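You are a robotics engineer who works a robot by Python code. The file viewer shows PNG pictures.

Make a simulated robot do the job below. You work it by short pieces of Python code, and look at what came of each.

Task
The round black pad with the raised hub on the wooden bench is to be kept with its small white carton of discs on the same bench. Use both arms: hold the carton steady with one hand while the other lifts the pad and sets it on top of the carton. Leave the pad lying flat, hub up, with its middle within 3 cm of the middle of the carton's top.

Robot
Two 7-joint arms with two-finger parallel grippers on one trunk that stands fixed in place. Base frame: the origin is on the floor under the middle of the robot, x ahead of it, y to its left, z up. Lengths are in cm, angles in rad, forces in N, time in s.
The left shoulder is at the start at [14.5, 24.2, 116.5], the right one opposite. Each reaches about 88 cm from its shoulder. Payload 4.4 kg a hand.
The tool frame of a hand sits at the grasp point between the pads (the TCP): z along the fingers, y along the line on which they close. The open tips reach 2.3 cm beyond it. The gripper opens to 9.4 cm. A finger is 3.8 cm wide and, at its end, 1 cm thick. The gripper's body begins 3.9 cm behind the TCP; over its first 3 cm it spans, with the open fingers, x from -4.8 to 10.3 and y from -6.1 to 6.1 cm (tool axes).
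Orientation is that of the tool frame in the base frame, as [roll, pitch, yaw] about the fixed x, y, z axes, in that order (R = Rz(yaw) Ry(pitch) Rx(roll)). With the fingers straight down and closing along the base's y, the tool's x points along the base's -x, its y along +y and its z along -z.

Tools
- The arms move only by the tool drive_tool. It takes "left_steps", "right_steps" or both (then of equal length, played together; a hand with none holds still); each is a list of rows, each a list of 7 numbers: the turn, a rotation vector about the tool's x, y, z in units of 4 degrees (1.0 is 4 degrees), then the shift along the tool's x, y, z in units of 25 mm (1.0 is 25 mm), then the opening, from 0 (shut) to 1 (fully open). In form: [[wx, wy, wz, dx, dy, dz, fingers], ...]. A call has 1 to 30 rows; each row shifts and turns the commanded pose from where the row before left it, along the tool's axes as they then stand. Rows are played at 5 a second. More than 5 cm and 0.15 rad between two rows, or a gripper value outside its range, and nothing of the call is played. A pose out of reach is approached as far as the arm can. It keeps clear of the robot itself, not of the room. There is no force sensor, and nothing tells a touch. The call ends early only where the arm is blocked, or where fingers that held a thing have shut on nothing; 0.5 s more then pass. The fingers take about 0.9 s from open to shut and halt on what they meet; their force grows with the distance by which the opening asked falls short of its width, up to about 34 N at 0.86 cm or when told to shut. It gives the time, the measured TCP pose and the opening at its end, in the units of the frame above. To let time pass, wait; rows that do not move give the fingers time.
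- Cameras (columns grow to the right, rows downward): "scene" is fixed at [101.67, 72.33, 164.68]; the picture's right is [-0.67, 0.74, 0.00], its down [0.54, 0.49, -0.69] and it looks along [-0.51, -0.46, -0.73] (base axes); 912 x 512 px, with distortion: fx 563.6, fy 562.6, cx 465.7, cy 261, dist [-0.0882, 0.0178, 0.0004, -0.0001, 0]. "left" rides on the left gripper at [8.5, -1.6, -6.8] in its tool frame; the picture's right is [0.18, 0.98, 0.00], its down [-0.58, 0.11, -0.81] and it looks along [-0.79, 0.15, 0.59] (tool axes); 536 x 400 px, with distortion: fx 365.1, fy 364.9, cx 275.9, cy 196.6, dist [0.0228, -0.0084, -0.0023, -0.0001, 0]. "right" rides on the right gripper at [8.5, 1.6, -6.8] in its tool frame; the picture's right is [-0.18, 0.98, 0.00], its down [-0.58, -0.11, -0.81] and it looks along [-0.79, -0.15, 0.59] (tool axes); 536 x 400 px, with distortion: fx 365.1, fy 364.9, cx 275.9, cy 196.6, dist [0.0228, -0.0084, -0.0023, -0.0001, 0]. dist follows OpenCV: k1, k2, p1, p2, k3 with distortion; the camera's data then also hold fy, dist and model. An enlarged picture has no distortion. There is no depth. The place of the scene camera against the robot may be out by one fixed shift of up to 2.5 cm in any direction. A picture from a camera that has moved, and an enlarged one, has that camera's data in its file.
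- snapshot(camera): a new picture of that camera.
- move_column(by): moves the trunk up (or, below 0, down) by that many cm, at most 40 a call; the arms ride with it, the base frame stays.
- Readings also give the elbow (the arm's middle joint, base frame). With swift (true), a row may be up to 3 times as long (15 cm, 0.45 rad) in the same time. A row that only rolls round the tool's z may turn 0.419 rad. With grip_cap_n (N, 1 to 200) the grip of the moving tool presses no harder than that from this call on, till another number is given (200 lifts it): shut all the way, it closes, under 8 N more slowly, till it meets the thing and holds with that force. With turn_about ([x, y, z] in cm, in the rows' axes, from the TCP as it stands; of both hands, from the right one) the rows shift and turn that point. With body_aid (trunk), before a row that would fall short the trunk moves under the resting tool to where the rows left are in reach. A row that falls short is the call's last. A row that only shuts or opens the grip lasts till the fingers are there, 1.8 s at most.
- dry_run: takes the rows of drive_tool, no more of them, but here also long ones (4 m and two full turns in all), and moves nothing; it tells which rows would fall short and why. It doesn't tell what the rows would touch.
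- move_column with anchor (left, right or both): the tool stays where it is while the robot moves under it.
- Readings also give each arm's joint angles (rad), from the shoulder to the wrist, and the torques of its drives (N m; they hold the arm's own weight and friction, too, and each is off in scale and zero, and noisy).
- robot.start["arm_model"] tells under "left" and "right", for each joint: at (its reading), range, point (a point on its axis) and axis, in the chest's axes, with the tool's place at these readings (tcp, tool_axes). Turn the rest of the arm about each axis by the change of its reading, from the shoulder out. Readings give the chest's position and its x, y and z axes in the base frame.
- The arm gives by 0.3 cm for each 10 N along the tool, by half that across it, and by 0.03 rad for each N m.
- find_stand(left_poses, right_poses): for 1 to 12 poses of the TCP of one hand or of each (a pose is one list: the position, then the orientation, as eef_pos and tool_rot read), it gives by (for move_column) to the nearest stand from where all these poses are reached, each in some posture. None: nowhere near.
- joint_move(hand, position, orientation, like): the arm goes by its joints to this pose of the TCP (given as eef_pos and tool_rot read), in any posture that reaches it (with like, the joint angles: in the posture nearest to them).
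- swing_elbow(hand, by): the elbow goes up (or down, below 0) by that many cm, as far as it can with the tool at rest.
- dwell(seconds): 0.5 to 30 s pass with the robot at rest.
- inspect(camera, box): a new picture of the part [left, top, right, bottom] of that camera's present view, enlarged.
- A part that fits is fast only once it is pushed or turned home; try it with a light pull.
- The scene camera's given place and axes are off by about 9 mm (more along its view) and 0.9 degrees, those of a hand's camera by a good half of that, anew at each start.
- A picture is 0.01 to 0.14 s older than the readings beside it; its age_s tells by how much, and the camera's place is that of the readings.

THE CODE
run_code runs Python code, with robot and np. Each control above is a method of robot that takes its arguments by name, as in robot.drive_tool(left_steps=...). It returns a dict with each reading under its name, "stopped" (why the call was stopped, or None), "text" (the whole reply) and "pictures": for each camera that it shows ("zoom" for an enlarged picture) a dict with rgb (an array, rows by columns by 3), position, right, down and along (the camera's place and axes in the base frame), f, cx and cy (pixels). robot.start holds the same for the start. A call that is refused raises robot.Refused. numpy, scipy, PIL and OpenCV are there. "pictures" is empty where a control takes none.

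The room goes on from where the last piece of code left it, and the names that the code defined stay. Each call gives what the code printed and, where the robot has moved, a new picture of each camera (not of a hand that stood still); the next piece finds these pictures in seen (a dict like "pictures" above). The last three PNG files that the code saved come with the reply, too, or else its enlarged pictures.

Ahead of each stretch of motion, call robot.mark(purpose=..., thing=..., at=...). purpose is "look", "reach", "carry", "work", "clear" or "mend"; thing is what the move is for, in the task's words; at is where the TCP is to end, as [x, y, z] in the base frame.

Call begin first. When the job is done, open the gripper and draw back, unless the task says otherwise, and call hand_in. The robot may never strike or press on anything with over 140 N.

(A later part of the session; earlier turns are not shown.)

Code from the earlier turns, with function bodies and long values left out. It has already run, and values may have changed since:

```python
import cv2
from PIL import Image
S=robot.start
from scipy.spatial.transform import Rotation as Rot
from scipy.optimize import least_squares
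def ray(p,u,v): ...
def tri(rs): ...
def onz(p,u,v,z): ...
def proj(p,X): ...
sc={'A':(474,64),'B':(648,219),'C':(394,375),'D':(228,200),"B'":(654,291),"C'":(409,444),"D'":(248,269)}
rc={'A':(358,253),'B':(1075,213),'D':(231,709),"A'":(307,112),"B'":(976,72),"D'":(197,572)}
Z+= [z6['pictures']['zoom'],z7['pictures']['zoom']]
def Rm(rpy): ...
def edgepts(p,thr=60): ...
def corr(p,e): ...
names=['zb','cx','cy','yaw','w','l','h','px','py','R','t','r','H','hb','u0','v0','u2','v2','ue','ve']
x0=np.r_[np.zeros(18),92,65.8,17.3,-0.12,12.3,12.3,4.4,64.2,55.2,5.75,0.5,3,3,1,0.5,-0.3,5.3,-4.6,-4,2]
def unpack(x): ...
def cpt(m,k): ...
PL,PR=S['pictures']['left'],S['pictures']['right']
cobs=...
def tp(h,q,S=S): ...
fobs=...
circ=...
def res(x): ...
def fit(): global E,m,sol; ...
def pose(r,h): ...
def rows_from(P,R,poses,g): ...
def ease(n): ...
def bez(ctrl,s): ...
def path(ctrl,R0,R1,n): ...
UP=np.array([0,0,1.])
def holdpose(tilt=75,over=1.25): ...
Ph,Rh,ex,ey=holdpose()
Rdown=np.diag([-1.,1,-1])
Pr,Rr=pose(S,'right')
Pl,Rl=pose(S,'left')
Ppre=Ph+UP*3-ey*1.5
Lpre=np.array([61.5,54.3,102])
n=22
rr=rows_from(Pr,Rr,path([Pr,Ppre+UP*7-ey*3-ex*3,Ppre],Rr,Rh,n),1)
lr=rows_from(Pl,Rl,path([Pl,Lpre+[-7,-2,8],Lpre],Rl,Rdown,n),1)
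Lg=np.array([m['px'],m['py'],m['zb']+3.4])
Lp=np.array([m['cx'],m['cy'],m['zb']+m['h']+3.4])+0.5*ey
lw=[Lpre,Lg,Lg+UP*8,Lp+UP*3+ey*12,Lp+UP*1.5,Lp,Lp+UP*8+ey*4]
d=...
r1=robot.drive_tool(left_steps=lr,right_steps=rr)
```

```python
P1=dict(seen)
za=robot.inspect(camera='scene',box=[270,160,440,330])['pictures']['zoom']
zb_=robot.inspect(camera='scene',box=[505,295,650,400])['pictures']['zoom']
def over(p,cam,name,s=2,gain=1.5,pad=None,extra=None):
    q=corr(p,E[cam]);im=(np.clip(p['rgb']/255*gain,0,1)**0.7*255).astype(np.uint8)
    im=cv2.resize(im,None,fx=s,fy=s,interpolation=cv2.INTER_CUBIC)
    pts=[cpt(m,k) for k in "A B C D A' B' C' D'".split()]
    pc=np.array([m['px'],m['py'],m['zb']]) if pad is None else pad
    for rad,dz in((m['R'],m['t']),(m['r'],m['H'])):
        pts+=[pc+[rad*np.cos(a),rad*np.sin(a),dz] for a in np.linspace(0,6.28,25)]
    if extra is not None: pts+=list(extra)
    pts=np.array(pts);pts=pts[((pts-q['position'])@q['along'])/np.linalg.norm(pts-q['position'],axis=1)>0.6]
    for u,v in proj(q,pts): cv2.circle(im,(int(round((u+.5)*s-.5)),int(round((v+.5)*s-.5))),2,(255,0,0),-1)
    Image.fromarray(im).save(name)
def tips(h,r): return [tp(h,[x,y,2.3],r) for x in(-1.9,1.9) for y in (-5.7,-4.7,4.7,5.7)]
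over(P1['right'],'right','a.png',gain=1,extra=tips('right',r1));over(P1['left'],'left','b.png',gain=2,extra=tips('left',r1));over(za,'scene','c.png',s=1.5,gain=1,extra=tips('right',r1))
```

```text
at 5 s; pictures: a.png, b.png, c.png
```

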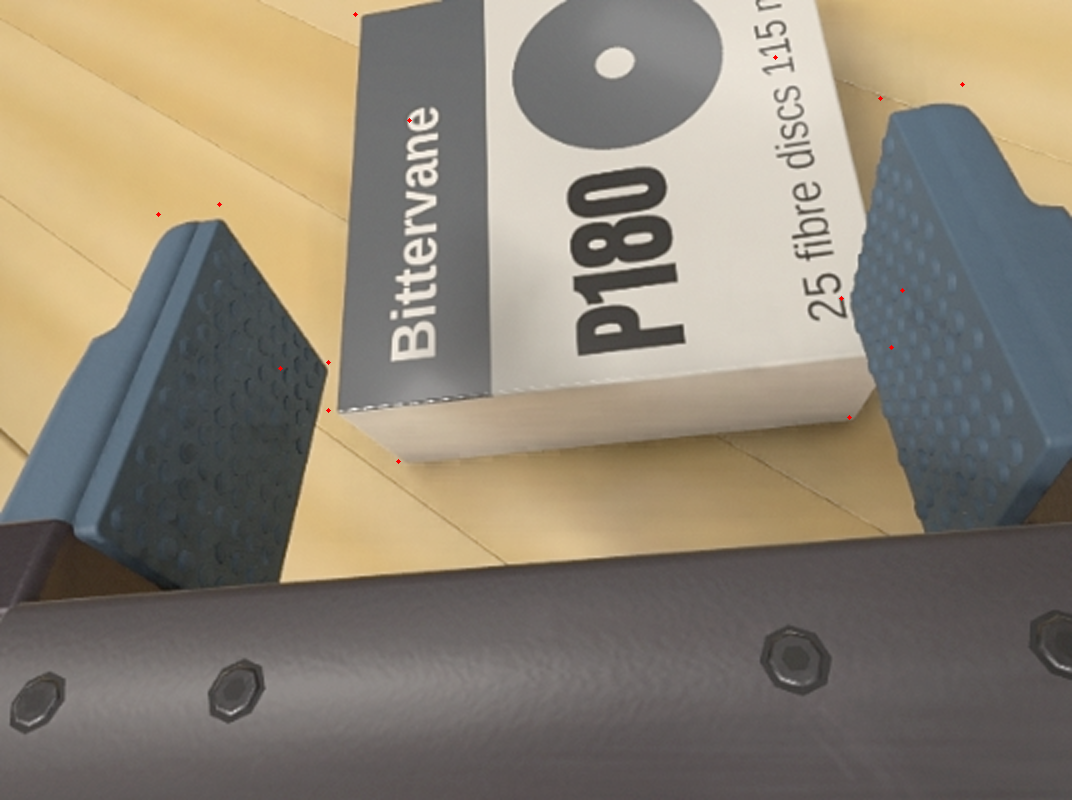

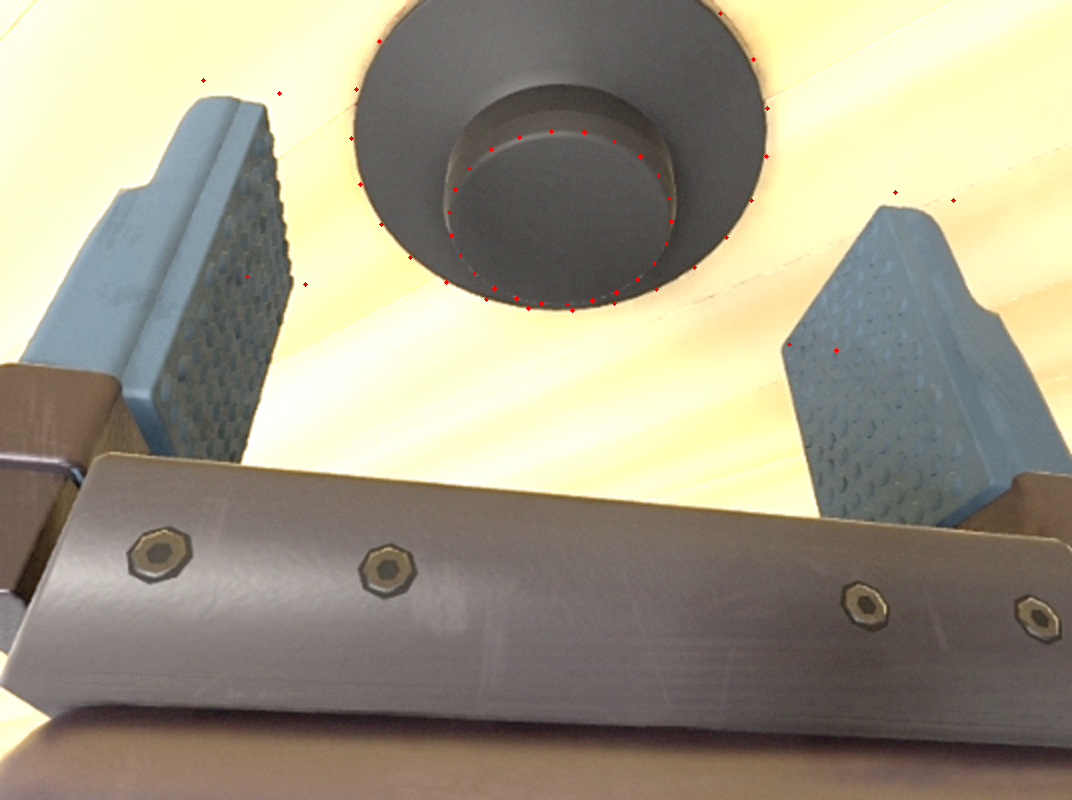

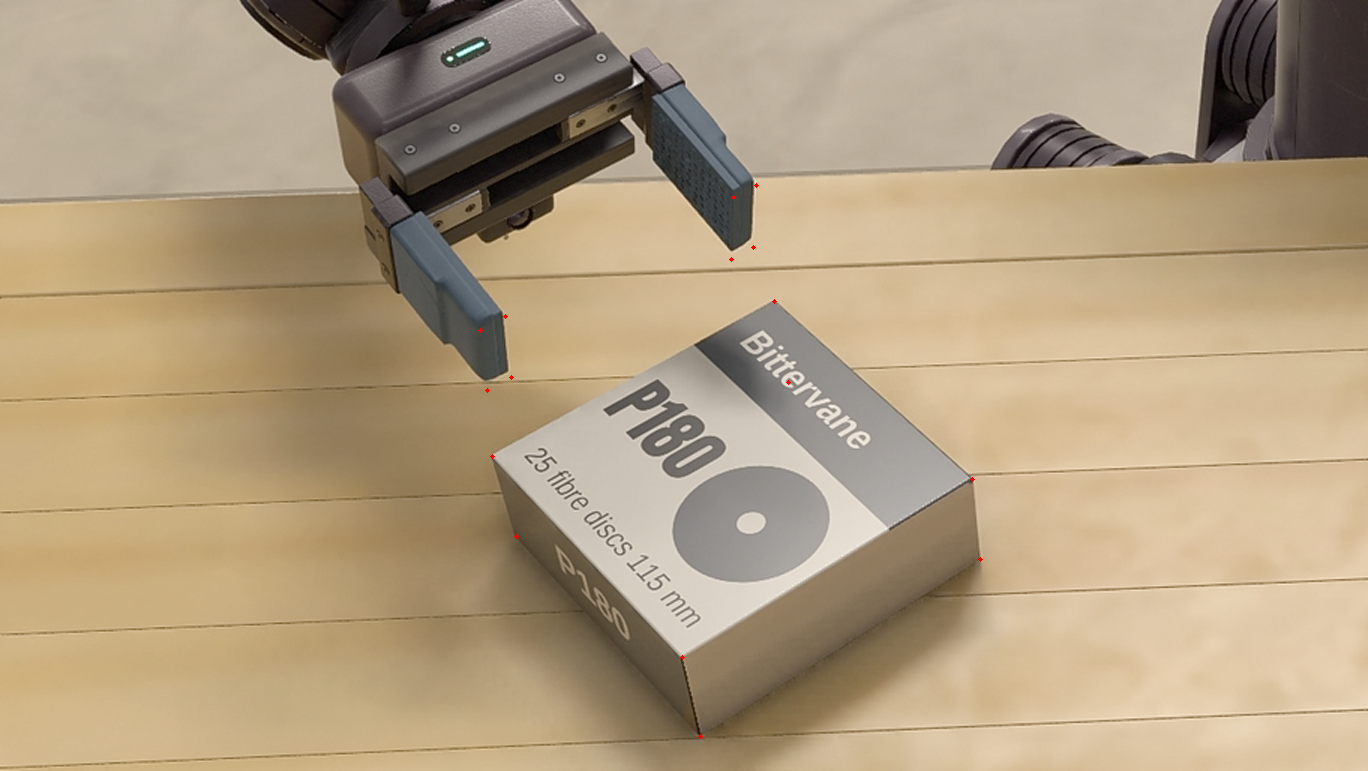

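```python
h2=lambda u,v:((u+.5)/2-.5,(v+.5)/2-.5)
cobs+=[('right',P1['right'],k,h2(*uv)) for k,uv in {'A':(338,412),'B':(362,16),"A'":(407,463),"D'":(846,421),'0':(617,191),'2':(827,308),'e':(422,118)}.items()]
circ+=[('left',P1['left'],'top',[h2(*q) for q in [(355,138),(383,222),(447,280),(565,310),(692,266),(750,199),(766,115)]]),
('left',P1['left'],'hub',[h2(*q) for q in [(560,133),(450,212),(672,222),(560,305),(493,289),(640,157),(492,152),(638,278)]])]
h15=lambda u,v:((u+.5)/1.5-.5,(v+.5)/1.5-.5)
F=[('scene',Z[6],'left',S,q,uv) for q,uv in [((-1,-4.7),(275,390)),((1,-4.7),(322,357)),((-1,-5.6),(257,383)),((-1,4.7),(461,475)),((-1,5.6),(483,484)),((1,5.6),(527,446))]]
F+=[('scene',Z[7],'right',S,q,uv) for q,uv in [((-1,-5.6),(311,337)),((-1,-4.7),(329,346)),((1,-4.7),(409,308)),((-1,4.7),(516,440)),((-1,5.6),(536,449)),((1,5.6),(615,407))]]
F+=[('scene',za,'right',r1,q,h15(*uv)) for q,uv in [((-1,-4.7),(731,251)),((1,-4.7),(734,186)),((-1,4.7),(508,372)),((1,4.7),(502,309))]]
F+=[('right',P1['right'],'right',r1,q,h2(*uv)) for q,uv in [((1,4.7),(891,112)),((-1,4.7),(851,305)),((1,-4.7),(220,219)),((-1,-4.7),(328,369))]]
F+=[('left',P1['left'],'left',r1,q,h2(*uv)) for q,uv in [((1,-4.7),(265,103)),((-1,-4.7),(293,283)),((1,4.7),(881,205)),((-1,4.7),(780,349))]]
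fobs=[]
def res2(x):
    E,m=unpack(x[:-2]);r=list(res(x[:-2]))
    for c,p,h,rd,q,uv in F: r+=list((proj(corr(p,E[c]),tp(h,[q[0]*x[-2],q[1],x[-1]],rd))[0]-uv)/p['f']/(0.0015 if c=='scene' else 0.005))
    return np.array(r+[(x[-2]-1.9)/0.1,(x[-1]-2.3)/0.2])
s2=least_squares(res2,np.r_[sol.x,1.9,2.3],loss='soft_l1');E,m=unpack(s2.x[:-2])
sd=np.sqrt(np.diag(np.linalg.inv(s2.jac.T@s2.jac)))
for k in E: print(k,E[k][:3],np.degrees(E[k][3:]))
print({k:(round(float(m[k]),3),round(float(s),2)) for k,s in zip(names,sd[18:])},s2.x[-2:],np.sqrt(np.mean(s2.fun**2)),np.abs(s2.fun).max())
def jac(h,r):
    M=S['arm_model'][h];dq=np.array(r[h+'_joint angles'])-M['at']
    R=np.eye(3);t=np.zeros(3);ax=[];pt=[]
    for a,p,d in zip(M['axis'],M['point'],dq):
        a=R@np.array(a);p=R@np.array(p)+t;ax.append(a);pt.append(p)
        Q=Rot.from_rotvec(a*d).as_matrix();R=Q@R;t=Q@(t-p)+p
    tcp=R@np.array(M['tcp'])+t;C=np.array(r['chest axes']).T
    J=np.array([np.r_[C@np.cross(a,(tcp-p)/100),C@a] for a,p in zip(ax,pt)]).T
    return J,C@tcp+r['chest position'],[C@p+r['chest position'] for p in pt]
J,t_,pts=jac('right',r1);print(t_,np.array(pts),J[2])
Ph,Rh2,ex,ey=holdpose(over=1.4);print(Ph)
print(robot.snapshot(camera='scene').keys())
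```

```text
scene [-1.79  1.45  1.73] [-0.11  0.41 -0.06]
left [-0.12  0.27 -0.16] [-0.21 -0.21 -0.05]
right [-0.17 -0.1   0.6 ] [0.17 0.26 0.2 ]
{'zb': (91.383, 0.07), 'cx': (67.132, 0.05), 'cy': (17.572, 0.06), 'yaw': (-0.121, 0.0), 'w': (12.314, 0.06), 'l': (12.399, 0.05), 'h': (4.469, 0.05), 'px': (65.713, 0.08), 'py': (55.032, 0.05), 'R': (5.673, 0.03), 't': (0.536, 0.08), 'r': (2.888, 0.02), 'H': (2.9, 0.07), 'hb': (1.0, 1.0), 'u0': (0.77, 0.05), 'v0': (-1.204, 0.04), 'u2': (5.048, 0.05), 'v2': (-5.053, 0.04), 'ue': (-4.23, 0.04), 've': (2.061, 0.04)} [1.86 2.18] 0.723634212609354 3.5395980839333125
[ 66.01   9.41 101.43] [[ 12.38 -17.08 116.17]
 [ 14.77 -24.04 116.93]
 [ 23.81 -28.29 111.79]
 [ 46.47 -35.51 100.33]
 [ 53.94 -26.78 101.07]
 [ 64.16  -6.13 105.63]
 [ 64.79  -0.86 104.2 ]] [ 0.53 -0.05  0.46  0.22  0.05 -0.12 -0.  ]
[66.34 11.09 98.28]
dict_keys(['stopped', 'text', 'taken', 'pictures'])
at 5 s; pictures: none, as the robot has not moved
```

```python
cmd={'left':(Lpre,Rdown),'right':(Ppre,Rh)}
Lg=np.array([m['px']+0.05,m['py'],m['zb']+3.6])
n=10
rr=rows_from(*cmd['right'],path([Ppre,Ph+UP*2.2,Ph],Rh,Rh2,n),1)
lr=rows_from(*cmd['left'],path([Lpre,Lg+UP*4,Lg],Rdown,Rdown,n),1-0.12*ease(n))
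d=robot.dry_run(left_steps=lr,right_steps=rr);print(d['text'])
if d['text'].startswith('every row'):
    robot.mark(purpose='reach',thing='white carton of discs, to hold it steady (right hand); hub of the pad (left hand)',at=[float(v) for v in Ph])
    r2=robot.drive_tool(left_steps=lr,right_steps=rr);print(r2['text'])
    cmd={'left':(Lg,Rdown),'right':(Ph,Rh2)};print(Lg,Ph)
```

```text
every row is in reach
time_s: 7.3
left_eef_pos: [65.53, 55.16, 94.87]
left_tool_rot: [-3.138, -0.002, 3.141]
left_finger_gap: 8.22
left_joint angles: [0.998, 1.414, -0.716, 1.356, -1.627, 1.506, -2.976]
left_joint torques: [16.58, 18.86, 5.9, -0.72, -0.06, 0.09, 0.03]
left_elbow: [31.23, 58.01, 113.8]
right_eef_pos: [66.16, 11.03, 98.36]
right_tool_rot: [-3.142, -1.313, 1.447]
right_finger_gap: 9.38
right_joint angles: [1.216, 0.546, -0.887, 1.583, -1.405, 0.545, -0.714]
right_joint torques: [19.03, 6.0, 11.49, 6.35, -0.46, -0.25, -0.27]
right_elbow: [46.09, -33.88, 98.35]
left joints allow a turn about the tool's z of: [0.0, -5.934]
right joints allow a turn about the tool's z of: [5.76, -2.269]
trunk travel left (down, up): [-17.5, 21.4]
chest position: [10.43, -0.02, 116.77]
chest axes: [[0.9573, 0.0, -0.2891], [0.0, 1.0, 0.0001], [0.2891, -0.0001, 0.9573]]
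[65.76 55.03 94.98] [66.34 11.09 98.28]
at 7 s; pictures: scene, right, left
```

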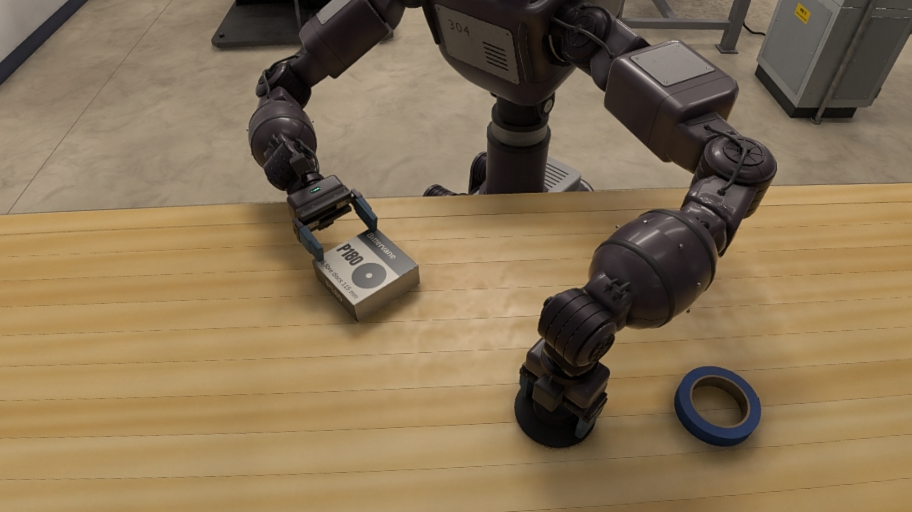

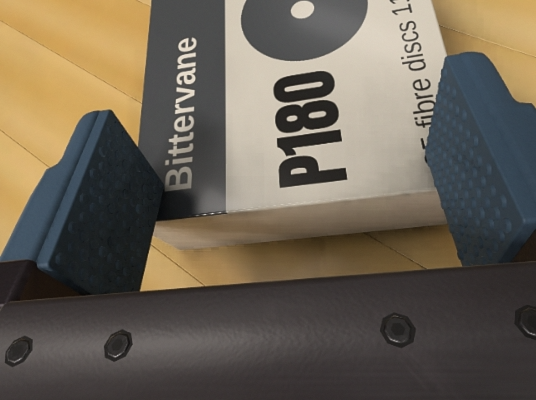

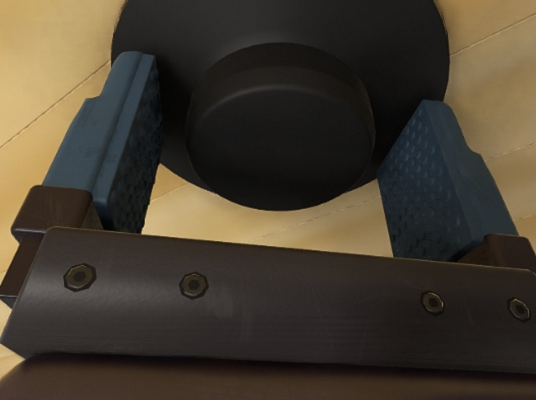

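```python
def force(h,r,r0):
    J,_,_=jac(h,r);dt=np.array(r[h+'_joint torques'])-r0[h+'_joint torques']
    return -np.linalg.lstsq(J[:3].T,dt,rcond=None)[0]
print(force('right',r2,r1))
P2=dict(seen)
za2=robot.inspect(camera='scene',box=[280,185,440,325])['pictures']['zoom']
zb2=robot.inspect(camera='scene',box=[495,350,630,460])['pictures']['zoom']
over(za2,'scene','a.png',s=1.5,gain=1);over(zb2,'scene','b.png',s=1,gain=2.5);over(P2['left'],'left','c.png',gain=2)
Lm,_=pose(r2,'left')
off=np.array([m['px']-Lm[0],0,0])
Lp=np.array([m['cx'],m['cy'],Lg[2]+m['h']])+0.5*ey-off
Lhov=Lp+UP*1.2+ey*1.2
ctrl=[Lg,Lg+UP*9,Lg+UP*11+[0,-4,0],Lhov+UP*2+ey*14,Lhov+UP*1.5+ey*3,Lhov]
pp=path(ctrl,Rdown,Rdown,22);print(np.array([p for p,_ in pp]),Lp)
print(robot.dry_run(left_steps=rows_from(Lg,Rdown,pp+[(Lp,Rdown)],0))['text'])
```

```text
[ 1.07 -0.29  6.24]
[[ 65.76  55.03  95.23]
 [ 65.76  55.01  95.95]
 [ 65.77  54.92  97.08]
 [ 65.78  54.63  98.55]
 [ 65.84  53.88 100.22]
 [ 65.98  52.41 101.71]
 [ 66.18  50.32 102.72]
 [ 66.42  47.86 103.27]
 [ 66.67  45.21 103.52]
 [ 66.91  42.46 103.57]
 [ 67.12  39.66 103.47]
 [ 67.3   36.86 103.29]
 [ 67.45  34.11 103.05]
 [ 67.54  31.45 102.77]
 [ 67.59  28.94 102.48]
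 [ 67.59  26.62 102.17]
 [ 67.55  24.53 101.87]
 [ 67.47  22.72 101.57]
 [ 67.36  21.25 101.27]
 [ 67.26  20.15 100.99]
 [ 67.18  19.48 100.76]
 [ 67.15  19.26 100.65]] [67.01 18.07 99.45]
every row is in reach
at 7 s; pictures: scene, a.png, b.png, c.png
```

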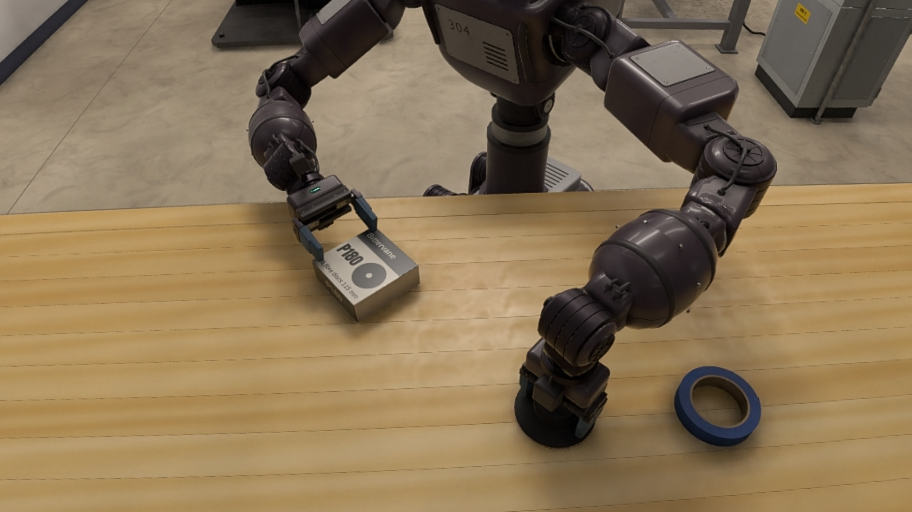

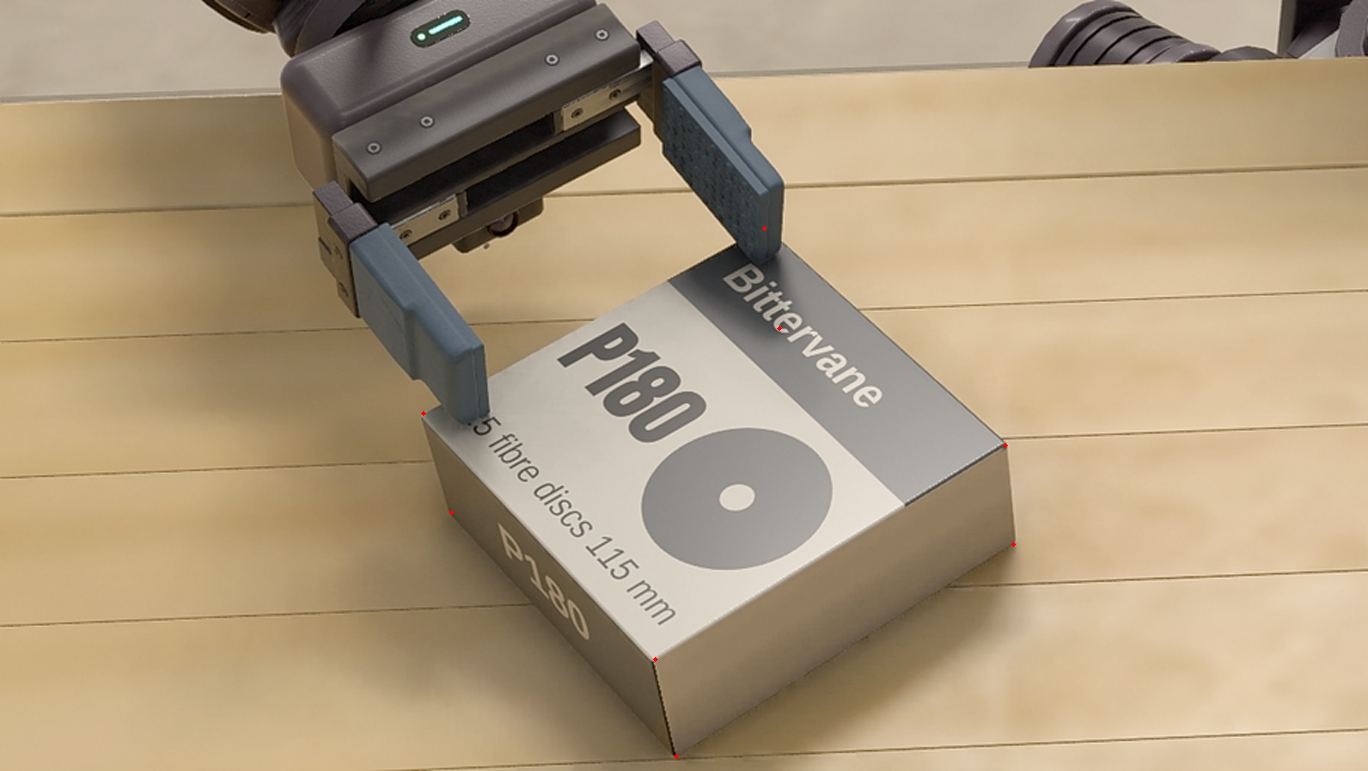

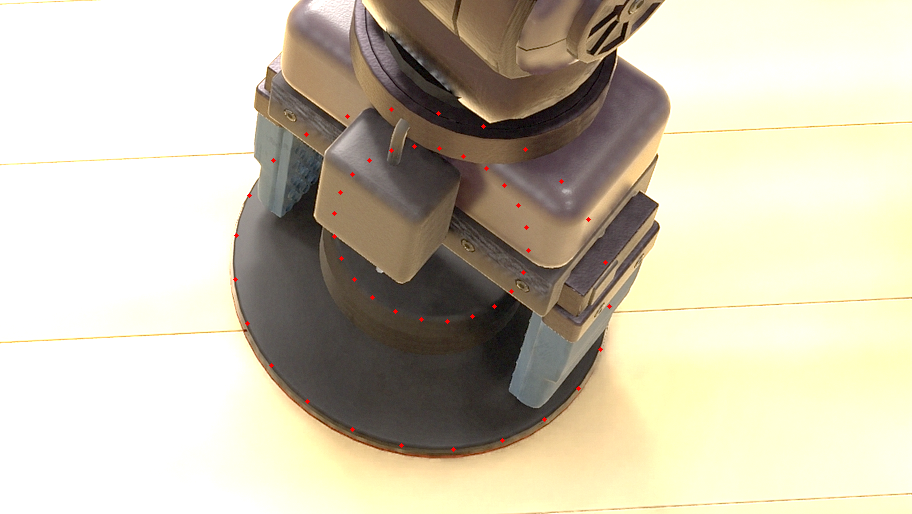

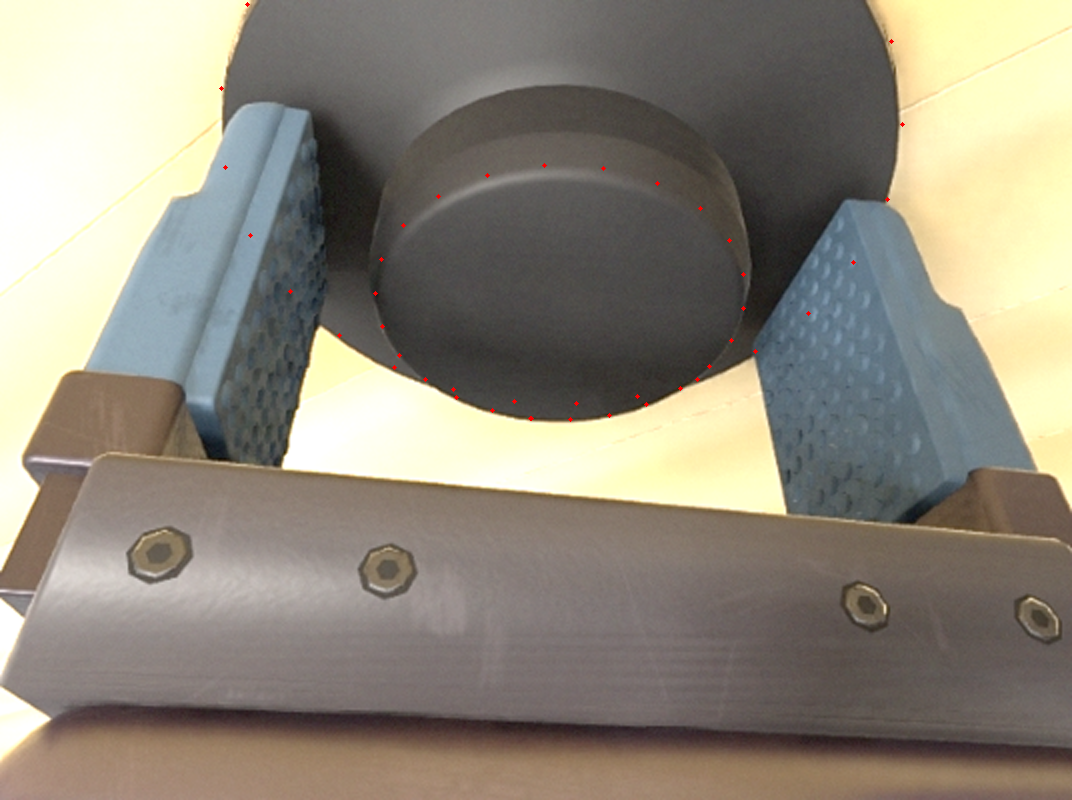

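```python
robot.mark(purpose='reach',thing='round black pad, by its hub',at=[float(v) for v in Lg])
r3=robot.drive_tool(left_steps=[[0,0,0,0,0,0,0]],grip_cap_n=22);print(r3['text']);print(force('right',r3,r1),force('left',r3,r2))
```

```text
time_s: 8.7
left_eef_pos: [65.5, 55.12, 94.92]
left_tool_rot: [-3.14, -0.002, 3.141]
left_finger_gap: 6.17
left_joint angles: [0.998, 1.415, -0.714, 1.36, -1.625, 1.506, -2.974]
left_joint torques: [16.13, 18.76, 5.92, -0.58, 0.0, 0.08, 0.03]
left_elbow: [31.14, 57.87, 113.88]
right_eef_pos: [66.16, 11.05, 98.35]
right_tool_rot: [-3.142, -1.313, 1.447]
right_finger_gap: 9.38
right_joint angles: [1.216, 0.546, -0.887, 1.585, -1.405, 0.545, -0.712]
right_joint torques: [20.11, 6.79, 11.37, 6.25, -0.42, -0.25, -0.26]
right_elbow: [46.09, -33.88, 98.35]
left joints allow a turn about the tool's z of: [0.0, -5.934]
trunk travel left (down, up): [-17.5, 21.4]
chest position: [10.45, -0.01, 116.75]
chest axes: [[0.9572, 0.0, -0.2895], [0.0, 1.0, 0.0], [0.2895, 0.0, 0.9572]]
[0.58 0.35 5.37] [0.64 0.22 0.25]
at 9 s; pictures: scene, left
```

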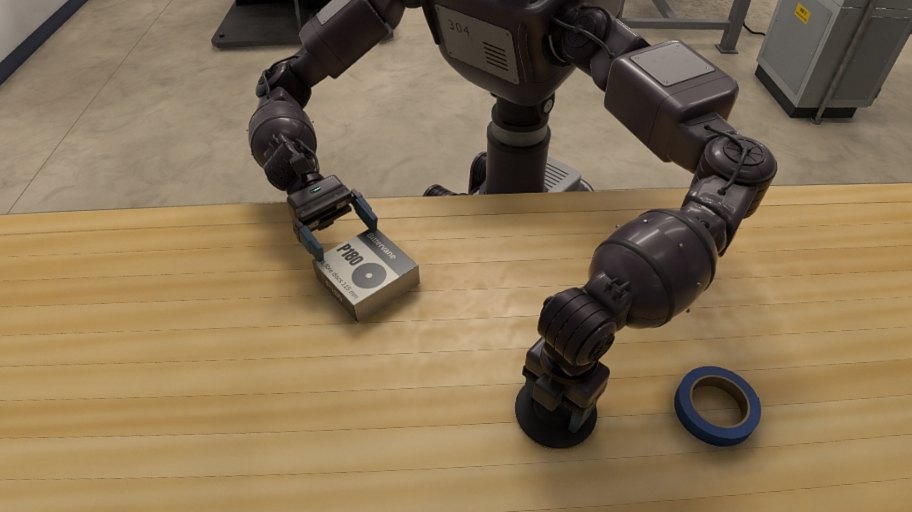

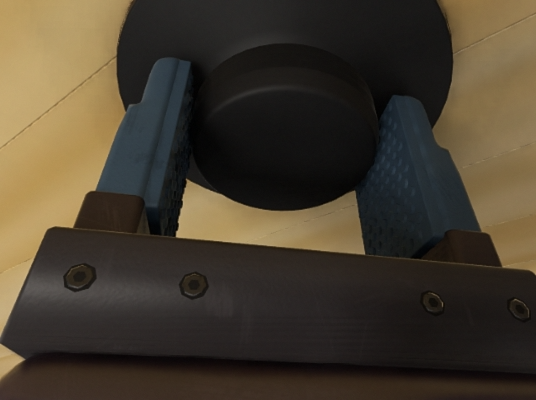

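```python
robot.mark(purpose='carry',thing='round black pad onto the white carton',at=[float(v) for v in Lp])
r4=robot.drive_tool(left_steps=rows_from(Lg,Rdown,pp,0));print(r4['text']);print(force('right',r4,r1),Lhov)
cmd['left']=(Lhov,Rdown)
```

```text
time_s: 12.0
left_eef_pos: [66.7, 41.75, 103.43]
left_tool_rot: [3.141, 0.003, -3.141]
left_finger_gap: 1.48
left_joint angles: [1.201, 1.342, -0.707, 1.59, -1.628, 1.709, -2.637]
left_joint torques: [18.72, 14.15, 5.77, -0.98, -0.21, 0.13, 0.04]
left_elbow: [35.1, 55.5, 114.94]
right_eef_pos: [66.14, 11.02, 98.37]
right_tool_rot: [-3.142, -1.313, 1.447]
right_finger_gap: 9.38
right_joint angles: [1.216, 0.548, -0.887, 1.587, -1.407, 0.543, -0.71]
right_joint torques: [22.76, 6.44, 12.75, 7.82, -0.19, -0.78, -0.06]
right_elbow: [46.09, -33.88, 98.35]
left joints allow a turn about the tool's z of: [0.349, -5.585]
trunk travel left (down, up): [-17.4, 21.4]
chest position: [10.48, -0.02, 116.74]
chest axes: [[0.957, 0.0, -0.2901], [0.0, 1.0, 0.0001], [0.2901, -0.0001, 0.957]]
stopped in row 11 (left hand): the held thing left the tool; the commanded pose is now the measured one
[1.72 0.52 0.82] [ 67.15  19.26 100.65]
at 12 s; pictures: scene, left
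```

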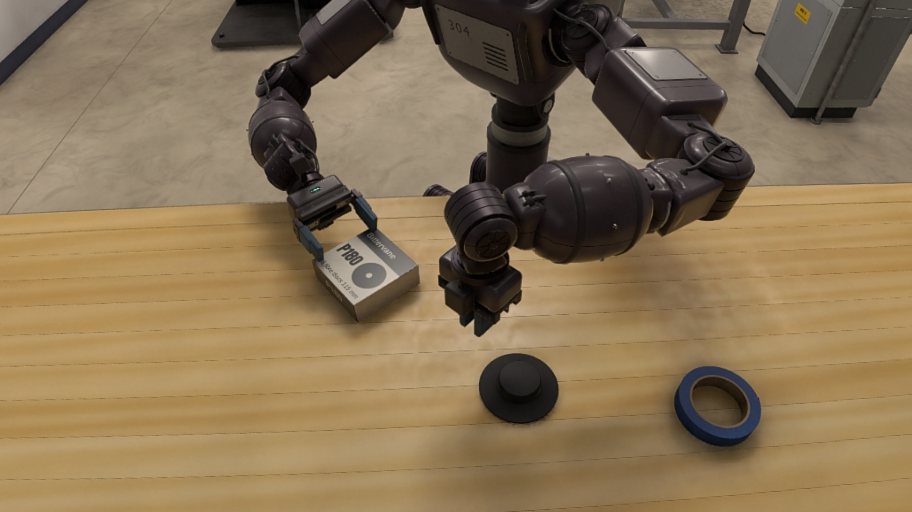

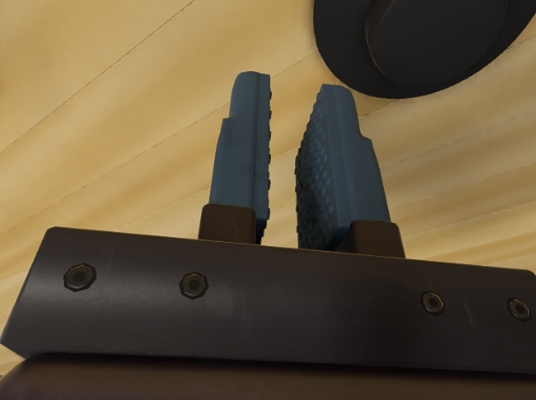

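```python
P4=dict(seen)
zc=robot.inspect(camera='scene',box=[470,345,566,430])['pictures']['zoom']
zd=robot.inspect(camera='left',box=[305,0,536,110])['pictures']['zoom']
def bright(p,name,s=1.5,gain=4):
    im=(np.clip(p['rgb']/255*gain,0,1)**0.8*255).astype(np.uint8)
    Image.fromarray(cv2.resize(im,None,fx=s,fy=s,interpolation=cv2.INTER_CUBIC)).save(name)
bright(zc,'a.png');bright(zd,'b.png',2)
print(r3['pictures'].keys(),r4['pictures'].keys())
if 'left' in r3['pictures']: bright(r3['pictures']['left'],'c.png',2)
else: bright(P2['left'],'c.png',2)
```

```text
dict_keys([]) dict_keys([])
at 12 s; pictures: a.png, b.png, c.png
```

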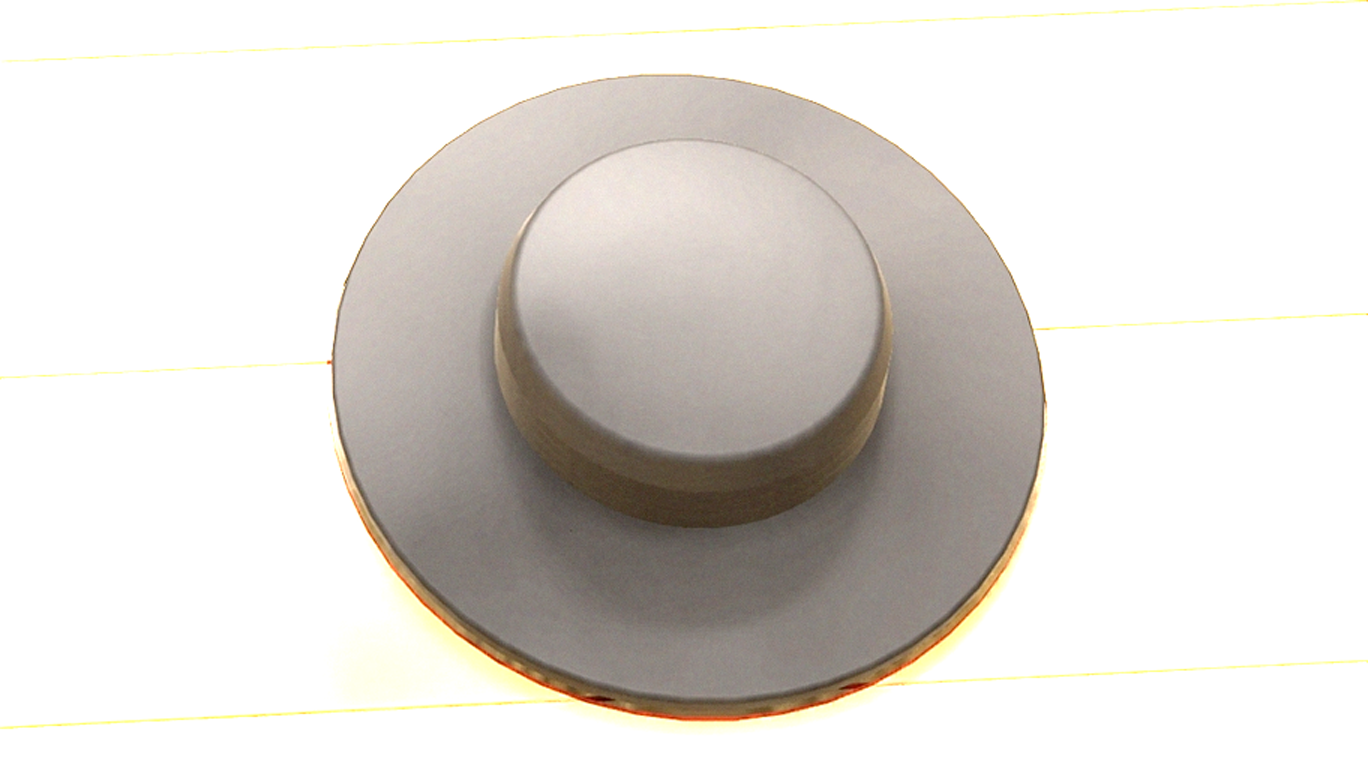

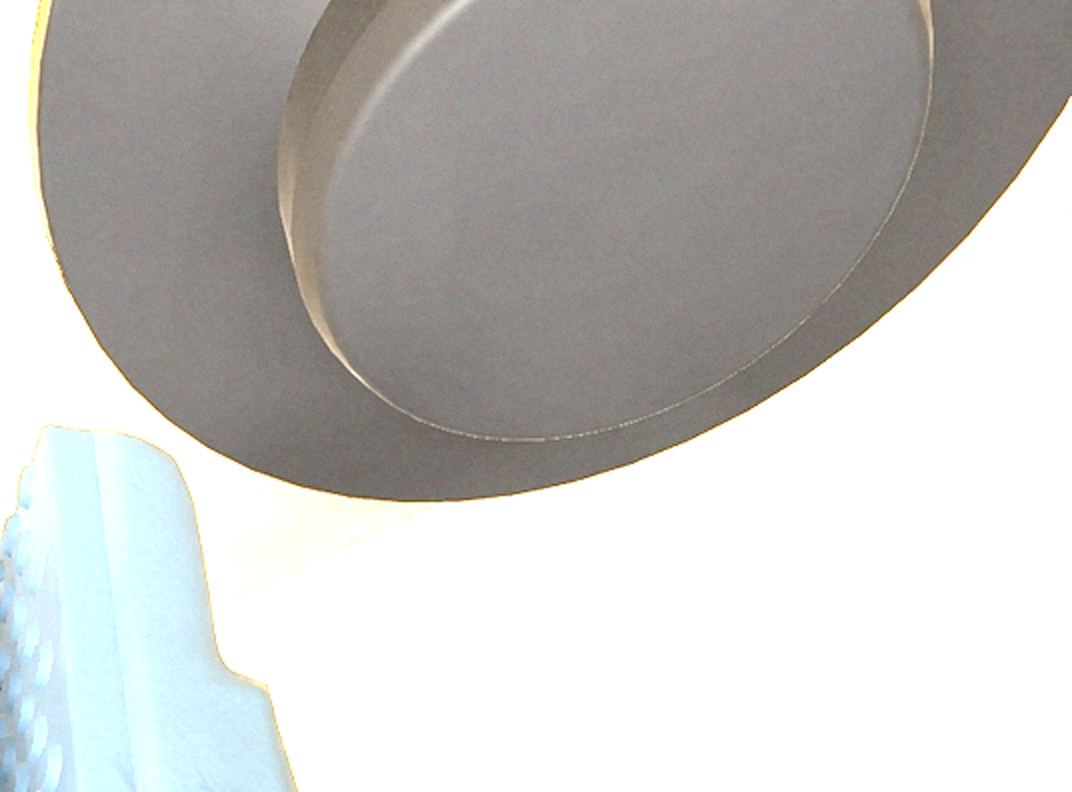

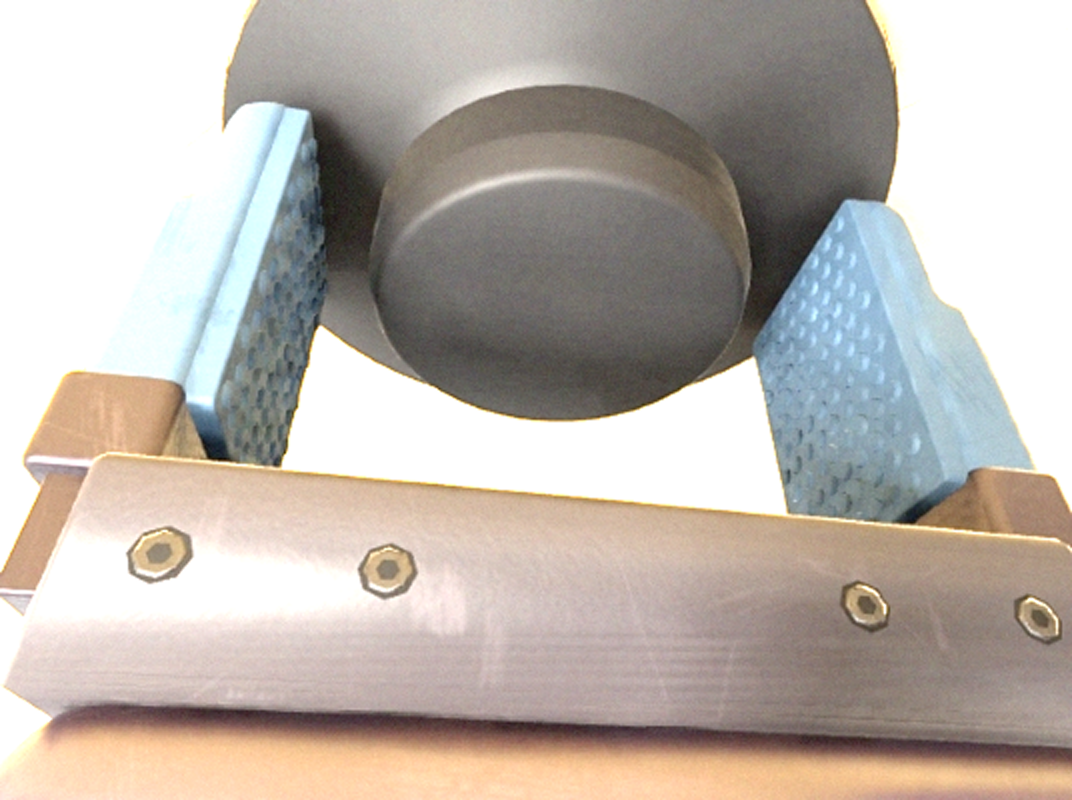

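```python
def fitpad(obs,z0,c0,freez=False):
    def f(x):
        r=[]
        for c,p,w,pts in obs:
            q=corr(p,E[c]);z=(x[2] if freez else z0)+{'top':m['t'],'bot':0,'hub':m['H']}[w];rad=m['r'] if w=='hub' else m['R']
            r+=[np.hypot(*(onz(q,u,v,z)[:2]-x[:2]))-rad for u,v in pts]
        return np.array(r)
    s=least_squares(f,np.r_[c0,z0] if freez else c0);return s.x,np.sqrt(np.mean(s.fun**2))
o1=[('scene',zc,'top',[h15(*q) for q in [(665,74),(332,360),(1045,410),(715,699),(345,284),(1035,329)]]),('scene',zc,'hub',[h15(*q) for q in [(688,139),(513,290),(886,305),(710,459)]])]
o2=[('left',zd,'top',[h2(*q) for q in [(38,130),(60,275),(130,385),(430,501),(640,460),(800,381),(1000,195)]]),('left',zd,'hub',[h2(*q) for q in [(520,440),(750,362),(905,190),(325,230),(410,45),(400,410)]])]
for o in (o1,o2,o1+o2): print(fitpad(o,m['zb'],[66,48]))
print(fitpad(o1+o2,m['zb'],[66,48],True))
pc=fitpad(o1+o2,m['zb'],[66,48])[0]
for nm,uvl,uvs in (('base',(560,85),(705,527)),('ridge',(560,131),(705,492))):
    for c,p,uv,cc in (('left',P2['left'],h2(*uvl),[m['px']+0.08,m['py']]),('scene',zc,h15(*uvs),fitpad(o1,m['zb'],[66,48])[0])):
        q=corr(p,E[c]);print(nm,c,[ (round(float(dz),1),round(float(np.hypot(*(onz(q,*uv,m['zb']+dz)[:2]-cc))),2)) for dz in np.arange(1,2.5,0.2)])
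```

```text
(array([66.32, 49.  ]), np.float64(0.02418160977273416))
(array([66.32, 49.15]), np.float64(0.029348488194826963))
(array([66.33, 49.09]), np.float64(0.06017853279352701))
(array([66.32, 49.07, 91.45]), np.float64(0.049972590011196485))
base left [(1.0, 2.9), (1.2, 3.02), (1.4, 3.14), (1.6, 3.26), (1.8, 3.38), (2.0, 3.5), (2.2, 3.62), (2.4, 3.74)]
base scene [(1.0, 2.99), (1.2, 3.1), (1.4, 3.21), (1.6, 3.32), (1.8, 3.43), (2.0, 3.55), (2.2, 3.66), (2.4, 3.77)]
ridge left [(1.0, 2.16), (1.2, 2.3), (1.4, 2.43), (1.6, 2.57), (1.8, 2.7), (2.0, 2.84), (2.2, 2.97), (2.4, 3.11)]
ridge scene [(1.0, 2.39), (1.2, 2.5), (1.4, 2.61), (1.6, 2.72), (1.8, 2.84), (2.0, 2.95), (2.2, 3.06), (2.4, 3.17)]
at 12 s; pictures: none, as the robot has not moved
```

```python
Pl,Rl=pose(r4,'left');Pr,Rr=pose(r4,'right')
Lg=np.array([pc[0]+0.05,pc[1],95.0]);Ph2=Pr-UP*0.28
n=12
lp=path([Pl,Lg+UP*7,Lg+UP*5,Lg],Rl,Rdown,n);print(np.array([p for p,_ in lp]))
lr=rows_from(Pl,Rl,lp,np.minimum(0.88,0.2+0.2*np.arange(1,n+1)))
rr=rows_from(Pr,Rr,path([Pr,Ph2],Rr,Rr,4)+[(Ph2,Rr)]*(n-4),1)
d=robot.dry_run(left_steps=lr,right_steps=rr);print(d['text'])
if d['text'].startswith('every row'):
    robot.mark(purpose='mend',thing='round black pad that slipped; carton held steady',at=[float(v) for v in Lg])
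    r5=robot.drive_tool(left_steps=lr,right_steps=rr,grip_cap_n=200);print(r5['text'],force('right',r5,r1))
    cmd={'left':(Lg,Rdown),'right':(Ph2,Rr)}
```

```text
[[ 66.69  42.   103.38]
 [ 66.66  42.69 103.24]
 [ 66.61  43.72 102.99]
 [ 66.56  44.99 102.61]
 [ 66.5   46.38 102.02]
 [ 66.44  47.69 101.12]
 [ 66.4   48.58  99.8 ]
 [ 66.38  48.96  98.34]
 [ 66.38  49.07  97.02]
 [ 66.38  49.09  95.96]
 [ 66.38  49.09  95.25]
 [ 66.38  49.09  95.  ]]
every row is in reach
time_s: 15.1
left_eef_pos: [66.44, 49.17, 94.96]
left_tool_rot: [3.141, 0.004, -3.141]
left_finger_gap: 8.31
left_joint angles: [1.037, 1.368, -0.728, 1.47, -1.665, 1.527, -2.822]
left_joint torques: [16.78, 17.7, 5.83, -0.12, -0.1, -0.03, 0.08]
left_elbow: [32.79, 56.99, 113.02]
right_eef_pos: [66.2, 11.06, 98.34]
right_tool_rot: [3.142, -1.32, 1.447]
right_finger_gap: 9.38
right_joint angles: [1.213, 0.545, -0.883, 1.581, -1.4, 0.543, -0.723]
right_joint torques: [19.69, 7.25, 10.63, 6.61, -0.46, 0.04, -0.23]
right_elbow: [45.9, -33.33, 98.43]
left joints allow a turn about the tool's z of: [0.175, -5.76]
right joints allow a turn about the tool's z of: [5.76, -2.269]
trunk travel left (down, up): [-17.4, 21.4]
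chest position: [10.43, -0.02, 116.76]
chest axes: [[0.9572, 0.0, -0.2893], [0.0, 1.0, 0.0001], [0.2893, -0.0001, 0.9572]] [2.54 2.12 5.76]
at 15 s; pictures: scene, left
```

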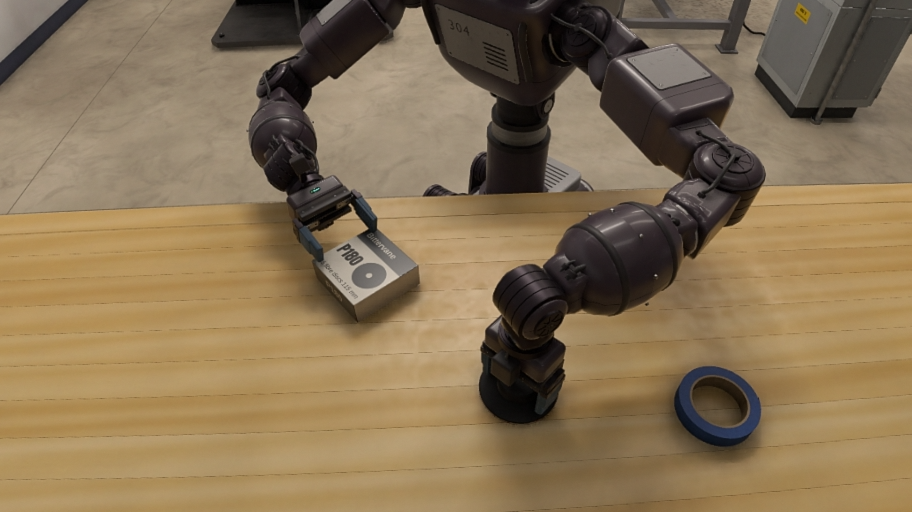

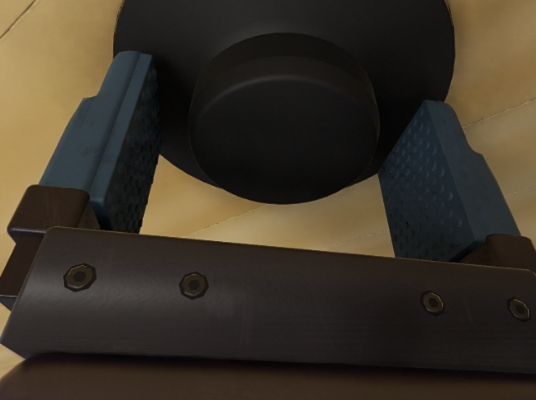

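```python
robot.mark(purpose='mend',thing='round black pad, gripped anew by its hub',at=[float(v) for v in Lg])
r6=robot.drive_tool(left_steps=[[0,0,0,0,0,0,0]],grip_cap_n=200);print(r6['text'],force('left',r6,r5))
g0=robot.snapshot(camera='left')['pictures']['left']
gs0=robot.inspect(camera='scene',box=[470,345,575,430])['pictures']['zoom']
L1=Lg+UP*1.5
robot.mark(purpose='carry',thing='round black pad, first lift toward the carton',at=[float(v) for v in L1])
r7=robot.drive_tool(left_steps=rows_from(Lg,Rdown,path([Lg,L1],Rdown,Rdown,4),0));print(r7['text'],force('left',r7,r5),force('right',r7,r1))
cmd['left']=(L1,Rdown)
g1=robot.snapshot(camera='left')['pictures']['left']
gs1=robot.inspect(camera='scene',box=[470,345,575,430])['pictures']['zoom']
bright({'rgb':np.hstack([g0['rgb'][:260],g1['rgb'][:260]])},'a.png',1.5);bright(gs0,'b.png',1);bright(gs1,'c.png',1)
```

```text
time_s: 16.5
left_eef_pos: [66.38, 49.05, 95.06]
left_tool_rot: [-3.141, 0.004, -3.14]
left_finger_gap: 5.91
left_joint angles: [1.037, 1.368, -0.726, 1.47, -1.663, 1.527, -2.82]
left_joint torques: [16.93, 16.1, 5.57, -0.72, 0.12, 0.08, -0.02]
left_elbow: [32.18, 56.83, 112.82]
right_eef_pos: [66.19, 11.06, 98.34]
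right_tool_rot: [3.142, -1.32, 1.447]
right_finger_gap: 9.38
right_joint angles: [1.213, 0.545, -0.883, 1.581, -1.4, 0.543, -0.723]
right_joint torques: [19.79, 6.09, 10.82, 6.77, -0.55, -0.14, -0.21]
right_elbow: [45.9, -33.33, 98.43]
left joints allow a turn about the tool's z of: [0.175, -5.76]
trunk travel left (down, up): [-17.4, 21.4]
chest position: [10.41, -0.02, 116.76]
chest axes: [[0.9573, 0.0, -0.2891], [0.0, 1.0, 0.0001], [0.2891, -0.0001, 0.9573]] [-3.39  0.55  2.31]
time_s: 17.7
left_eef_pos: [66.39, 49.02, 96.43]
left_tool_rot: [-3.139, 0.003, -3.141]
left_finger_gap: 5.91
left_joint angles: [1.052, 1.381, -0.719, 1.475, -1.649, 1.552, -2.82]
left_joint torques: [18.32, 17.83, 6.55, -0.14, -0.02, 0.11, 0.08]
left_elbow: [32.74, 57.18, 113.52]
right_eef_pos: [66.21, 11.07, 98.34]
right_tool_rot: [3.142, -1.32, 1.447]
right_finger_gap: 9.38
right_joint angles: [1.213, 0.545, -0.883, 1.581, -1.401, 0.543, -0.721]
right_joint torques: [19.66, 6.9, 10.04, 6.0, -0.52, 0.0, -0.21]
right_elbow: [45.9, -33.33, 98.43]
left joints allow a turn about the tool's z of: [0.175, -5.76]
trunk travel left (down, up): [-17.4, 21.4]
chest position: [10.44, -0.01, 116.75]
chest axes: [[0.9572, 0.0, -0.2895], [0.0, 1.0, 0.0], [0.2895, 0.0, 0.9572]] [-1.03  0.55 -1.94] [ 0.85 -0.    7.05]
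at 18 s; pictures: scene, left, a.png, b.png, c.png
```

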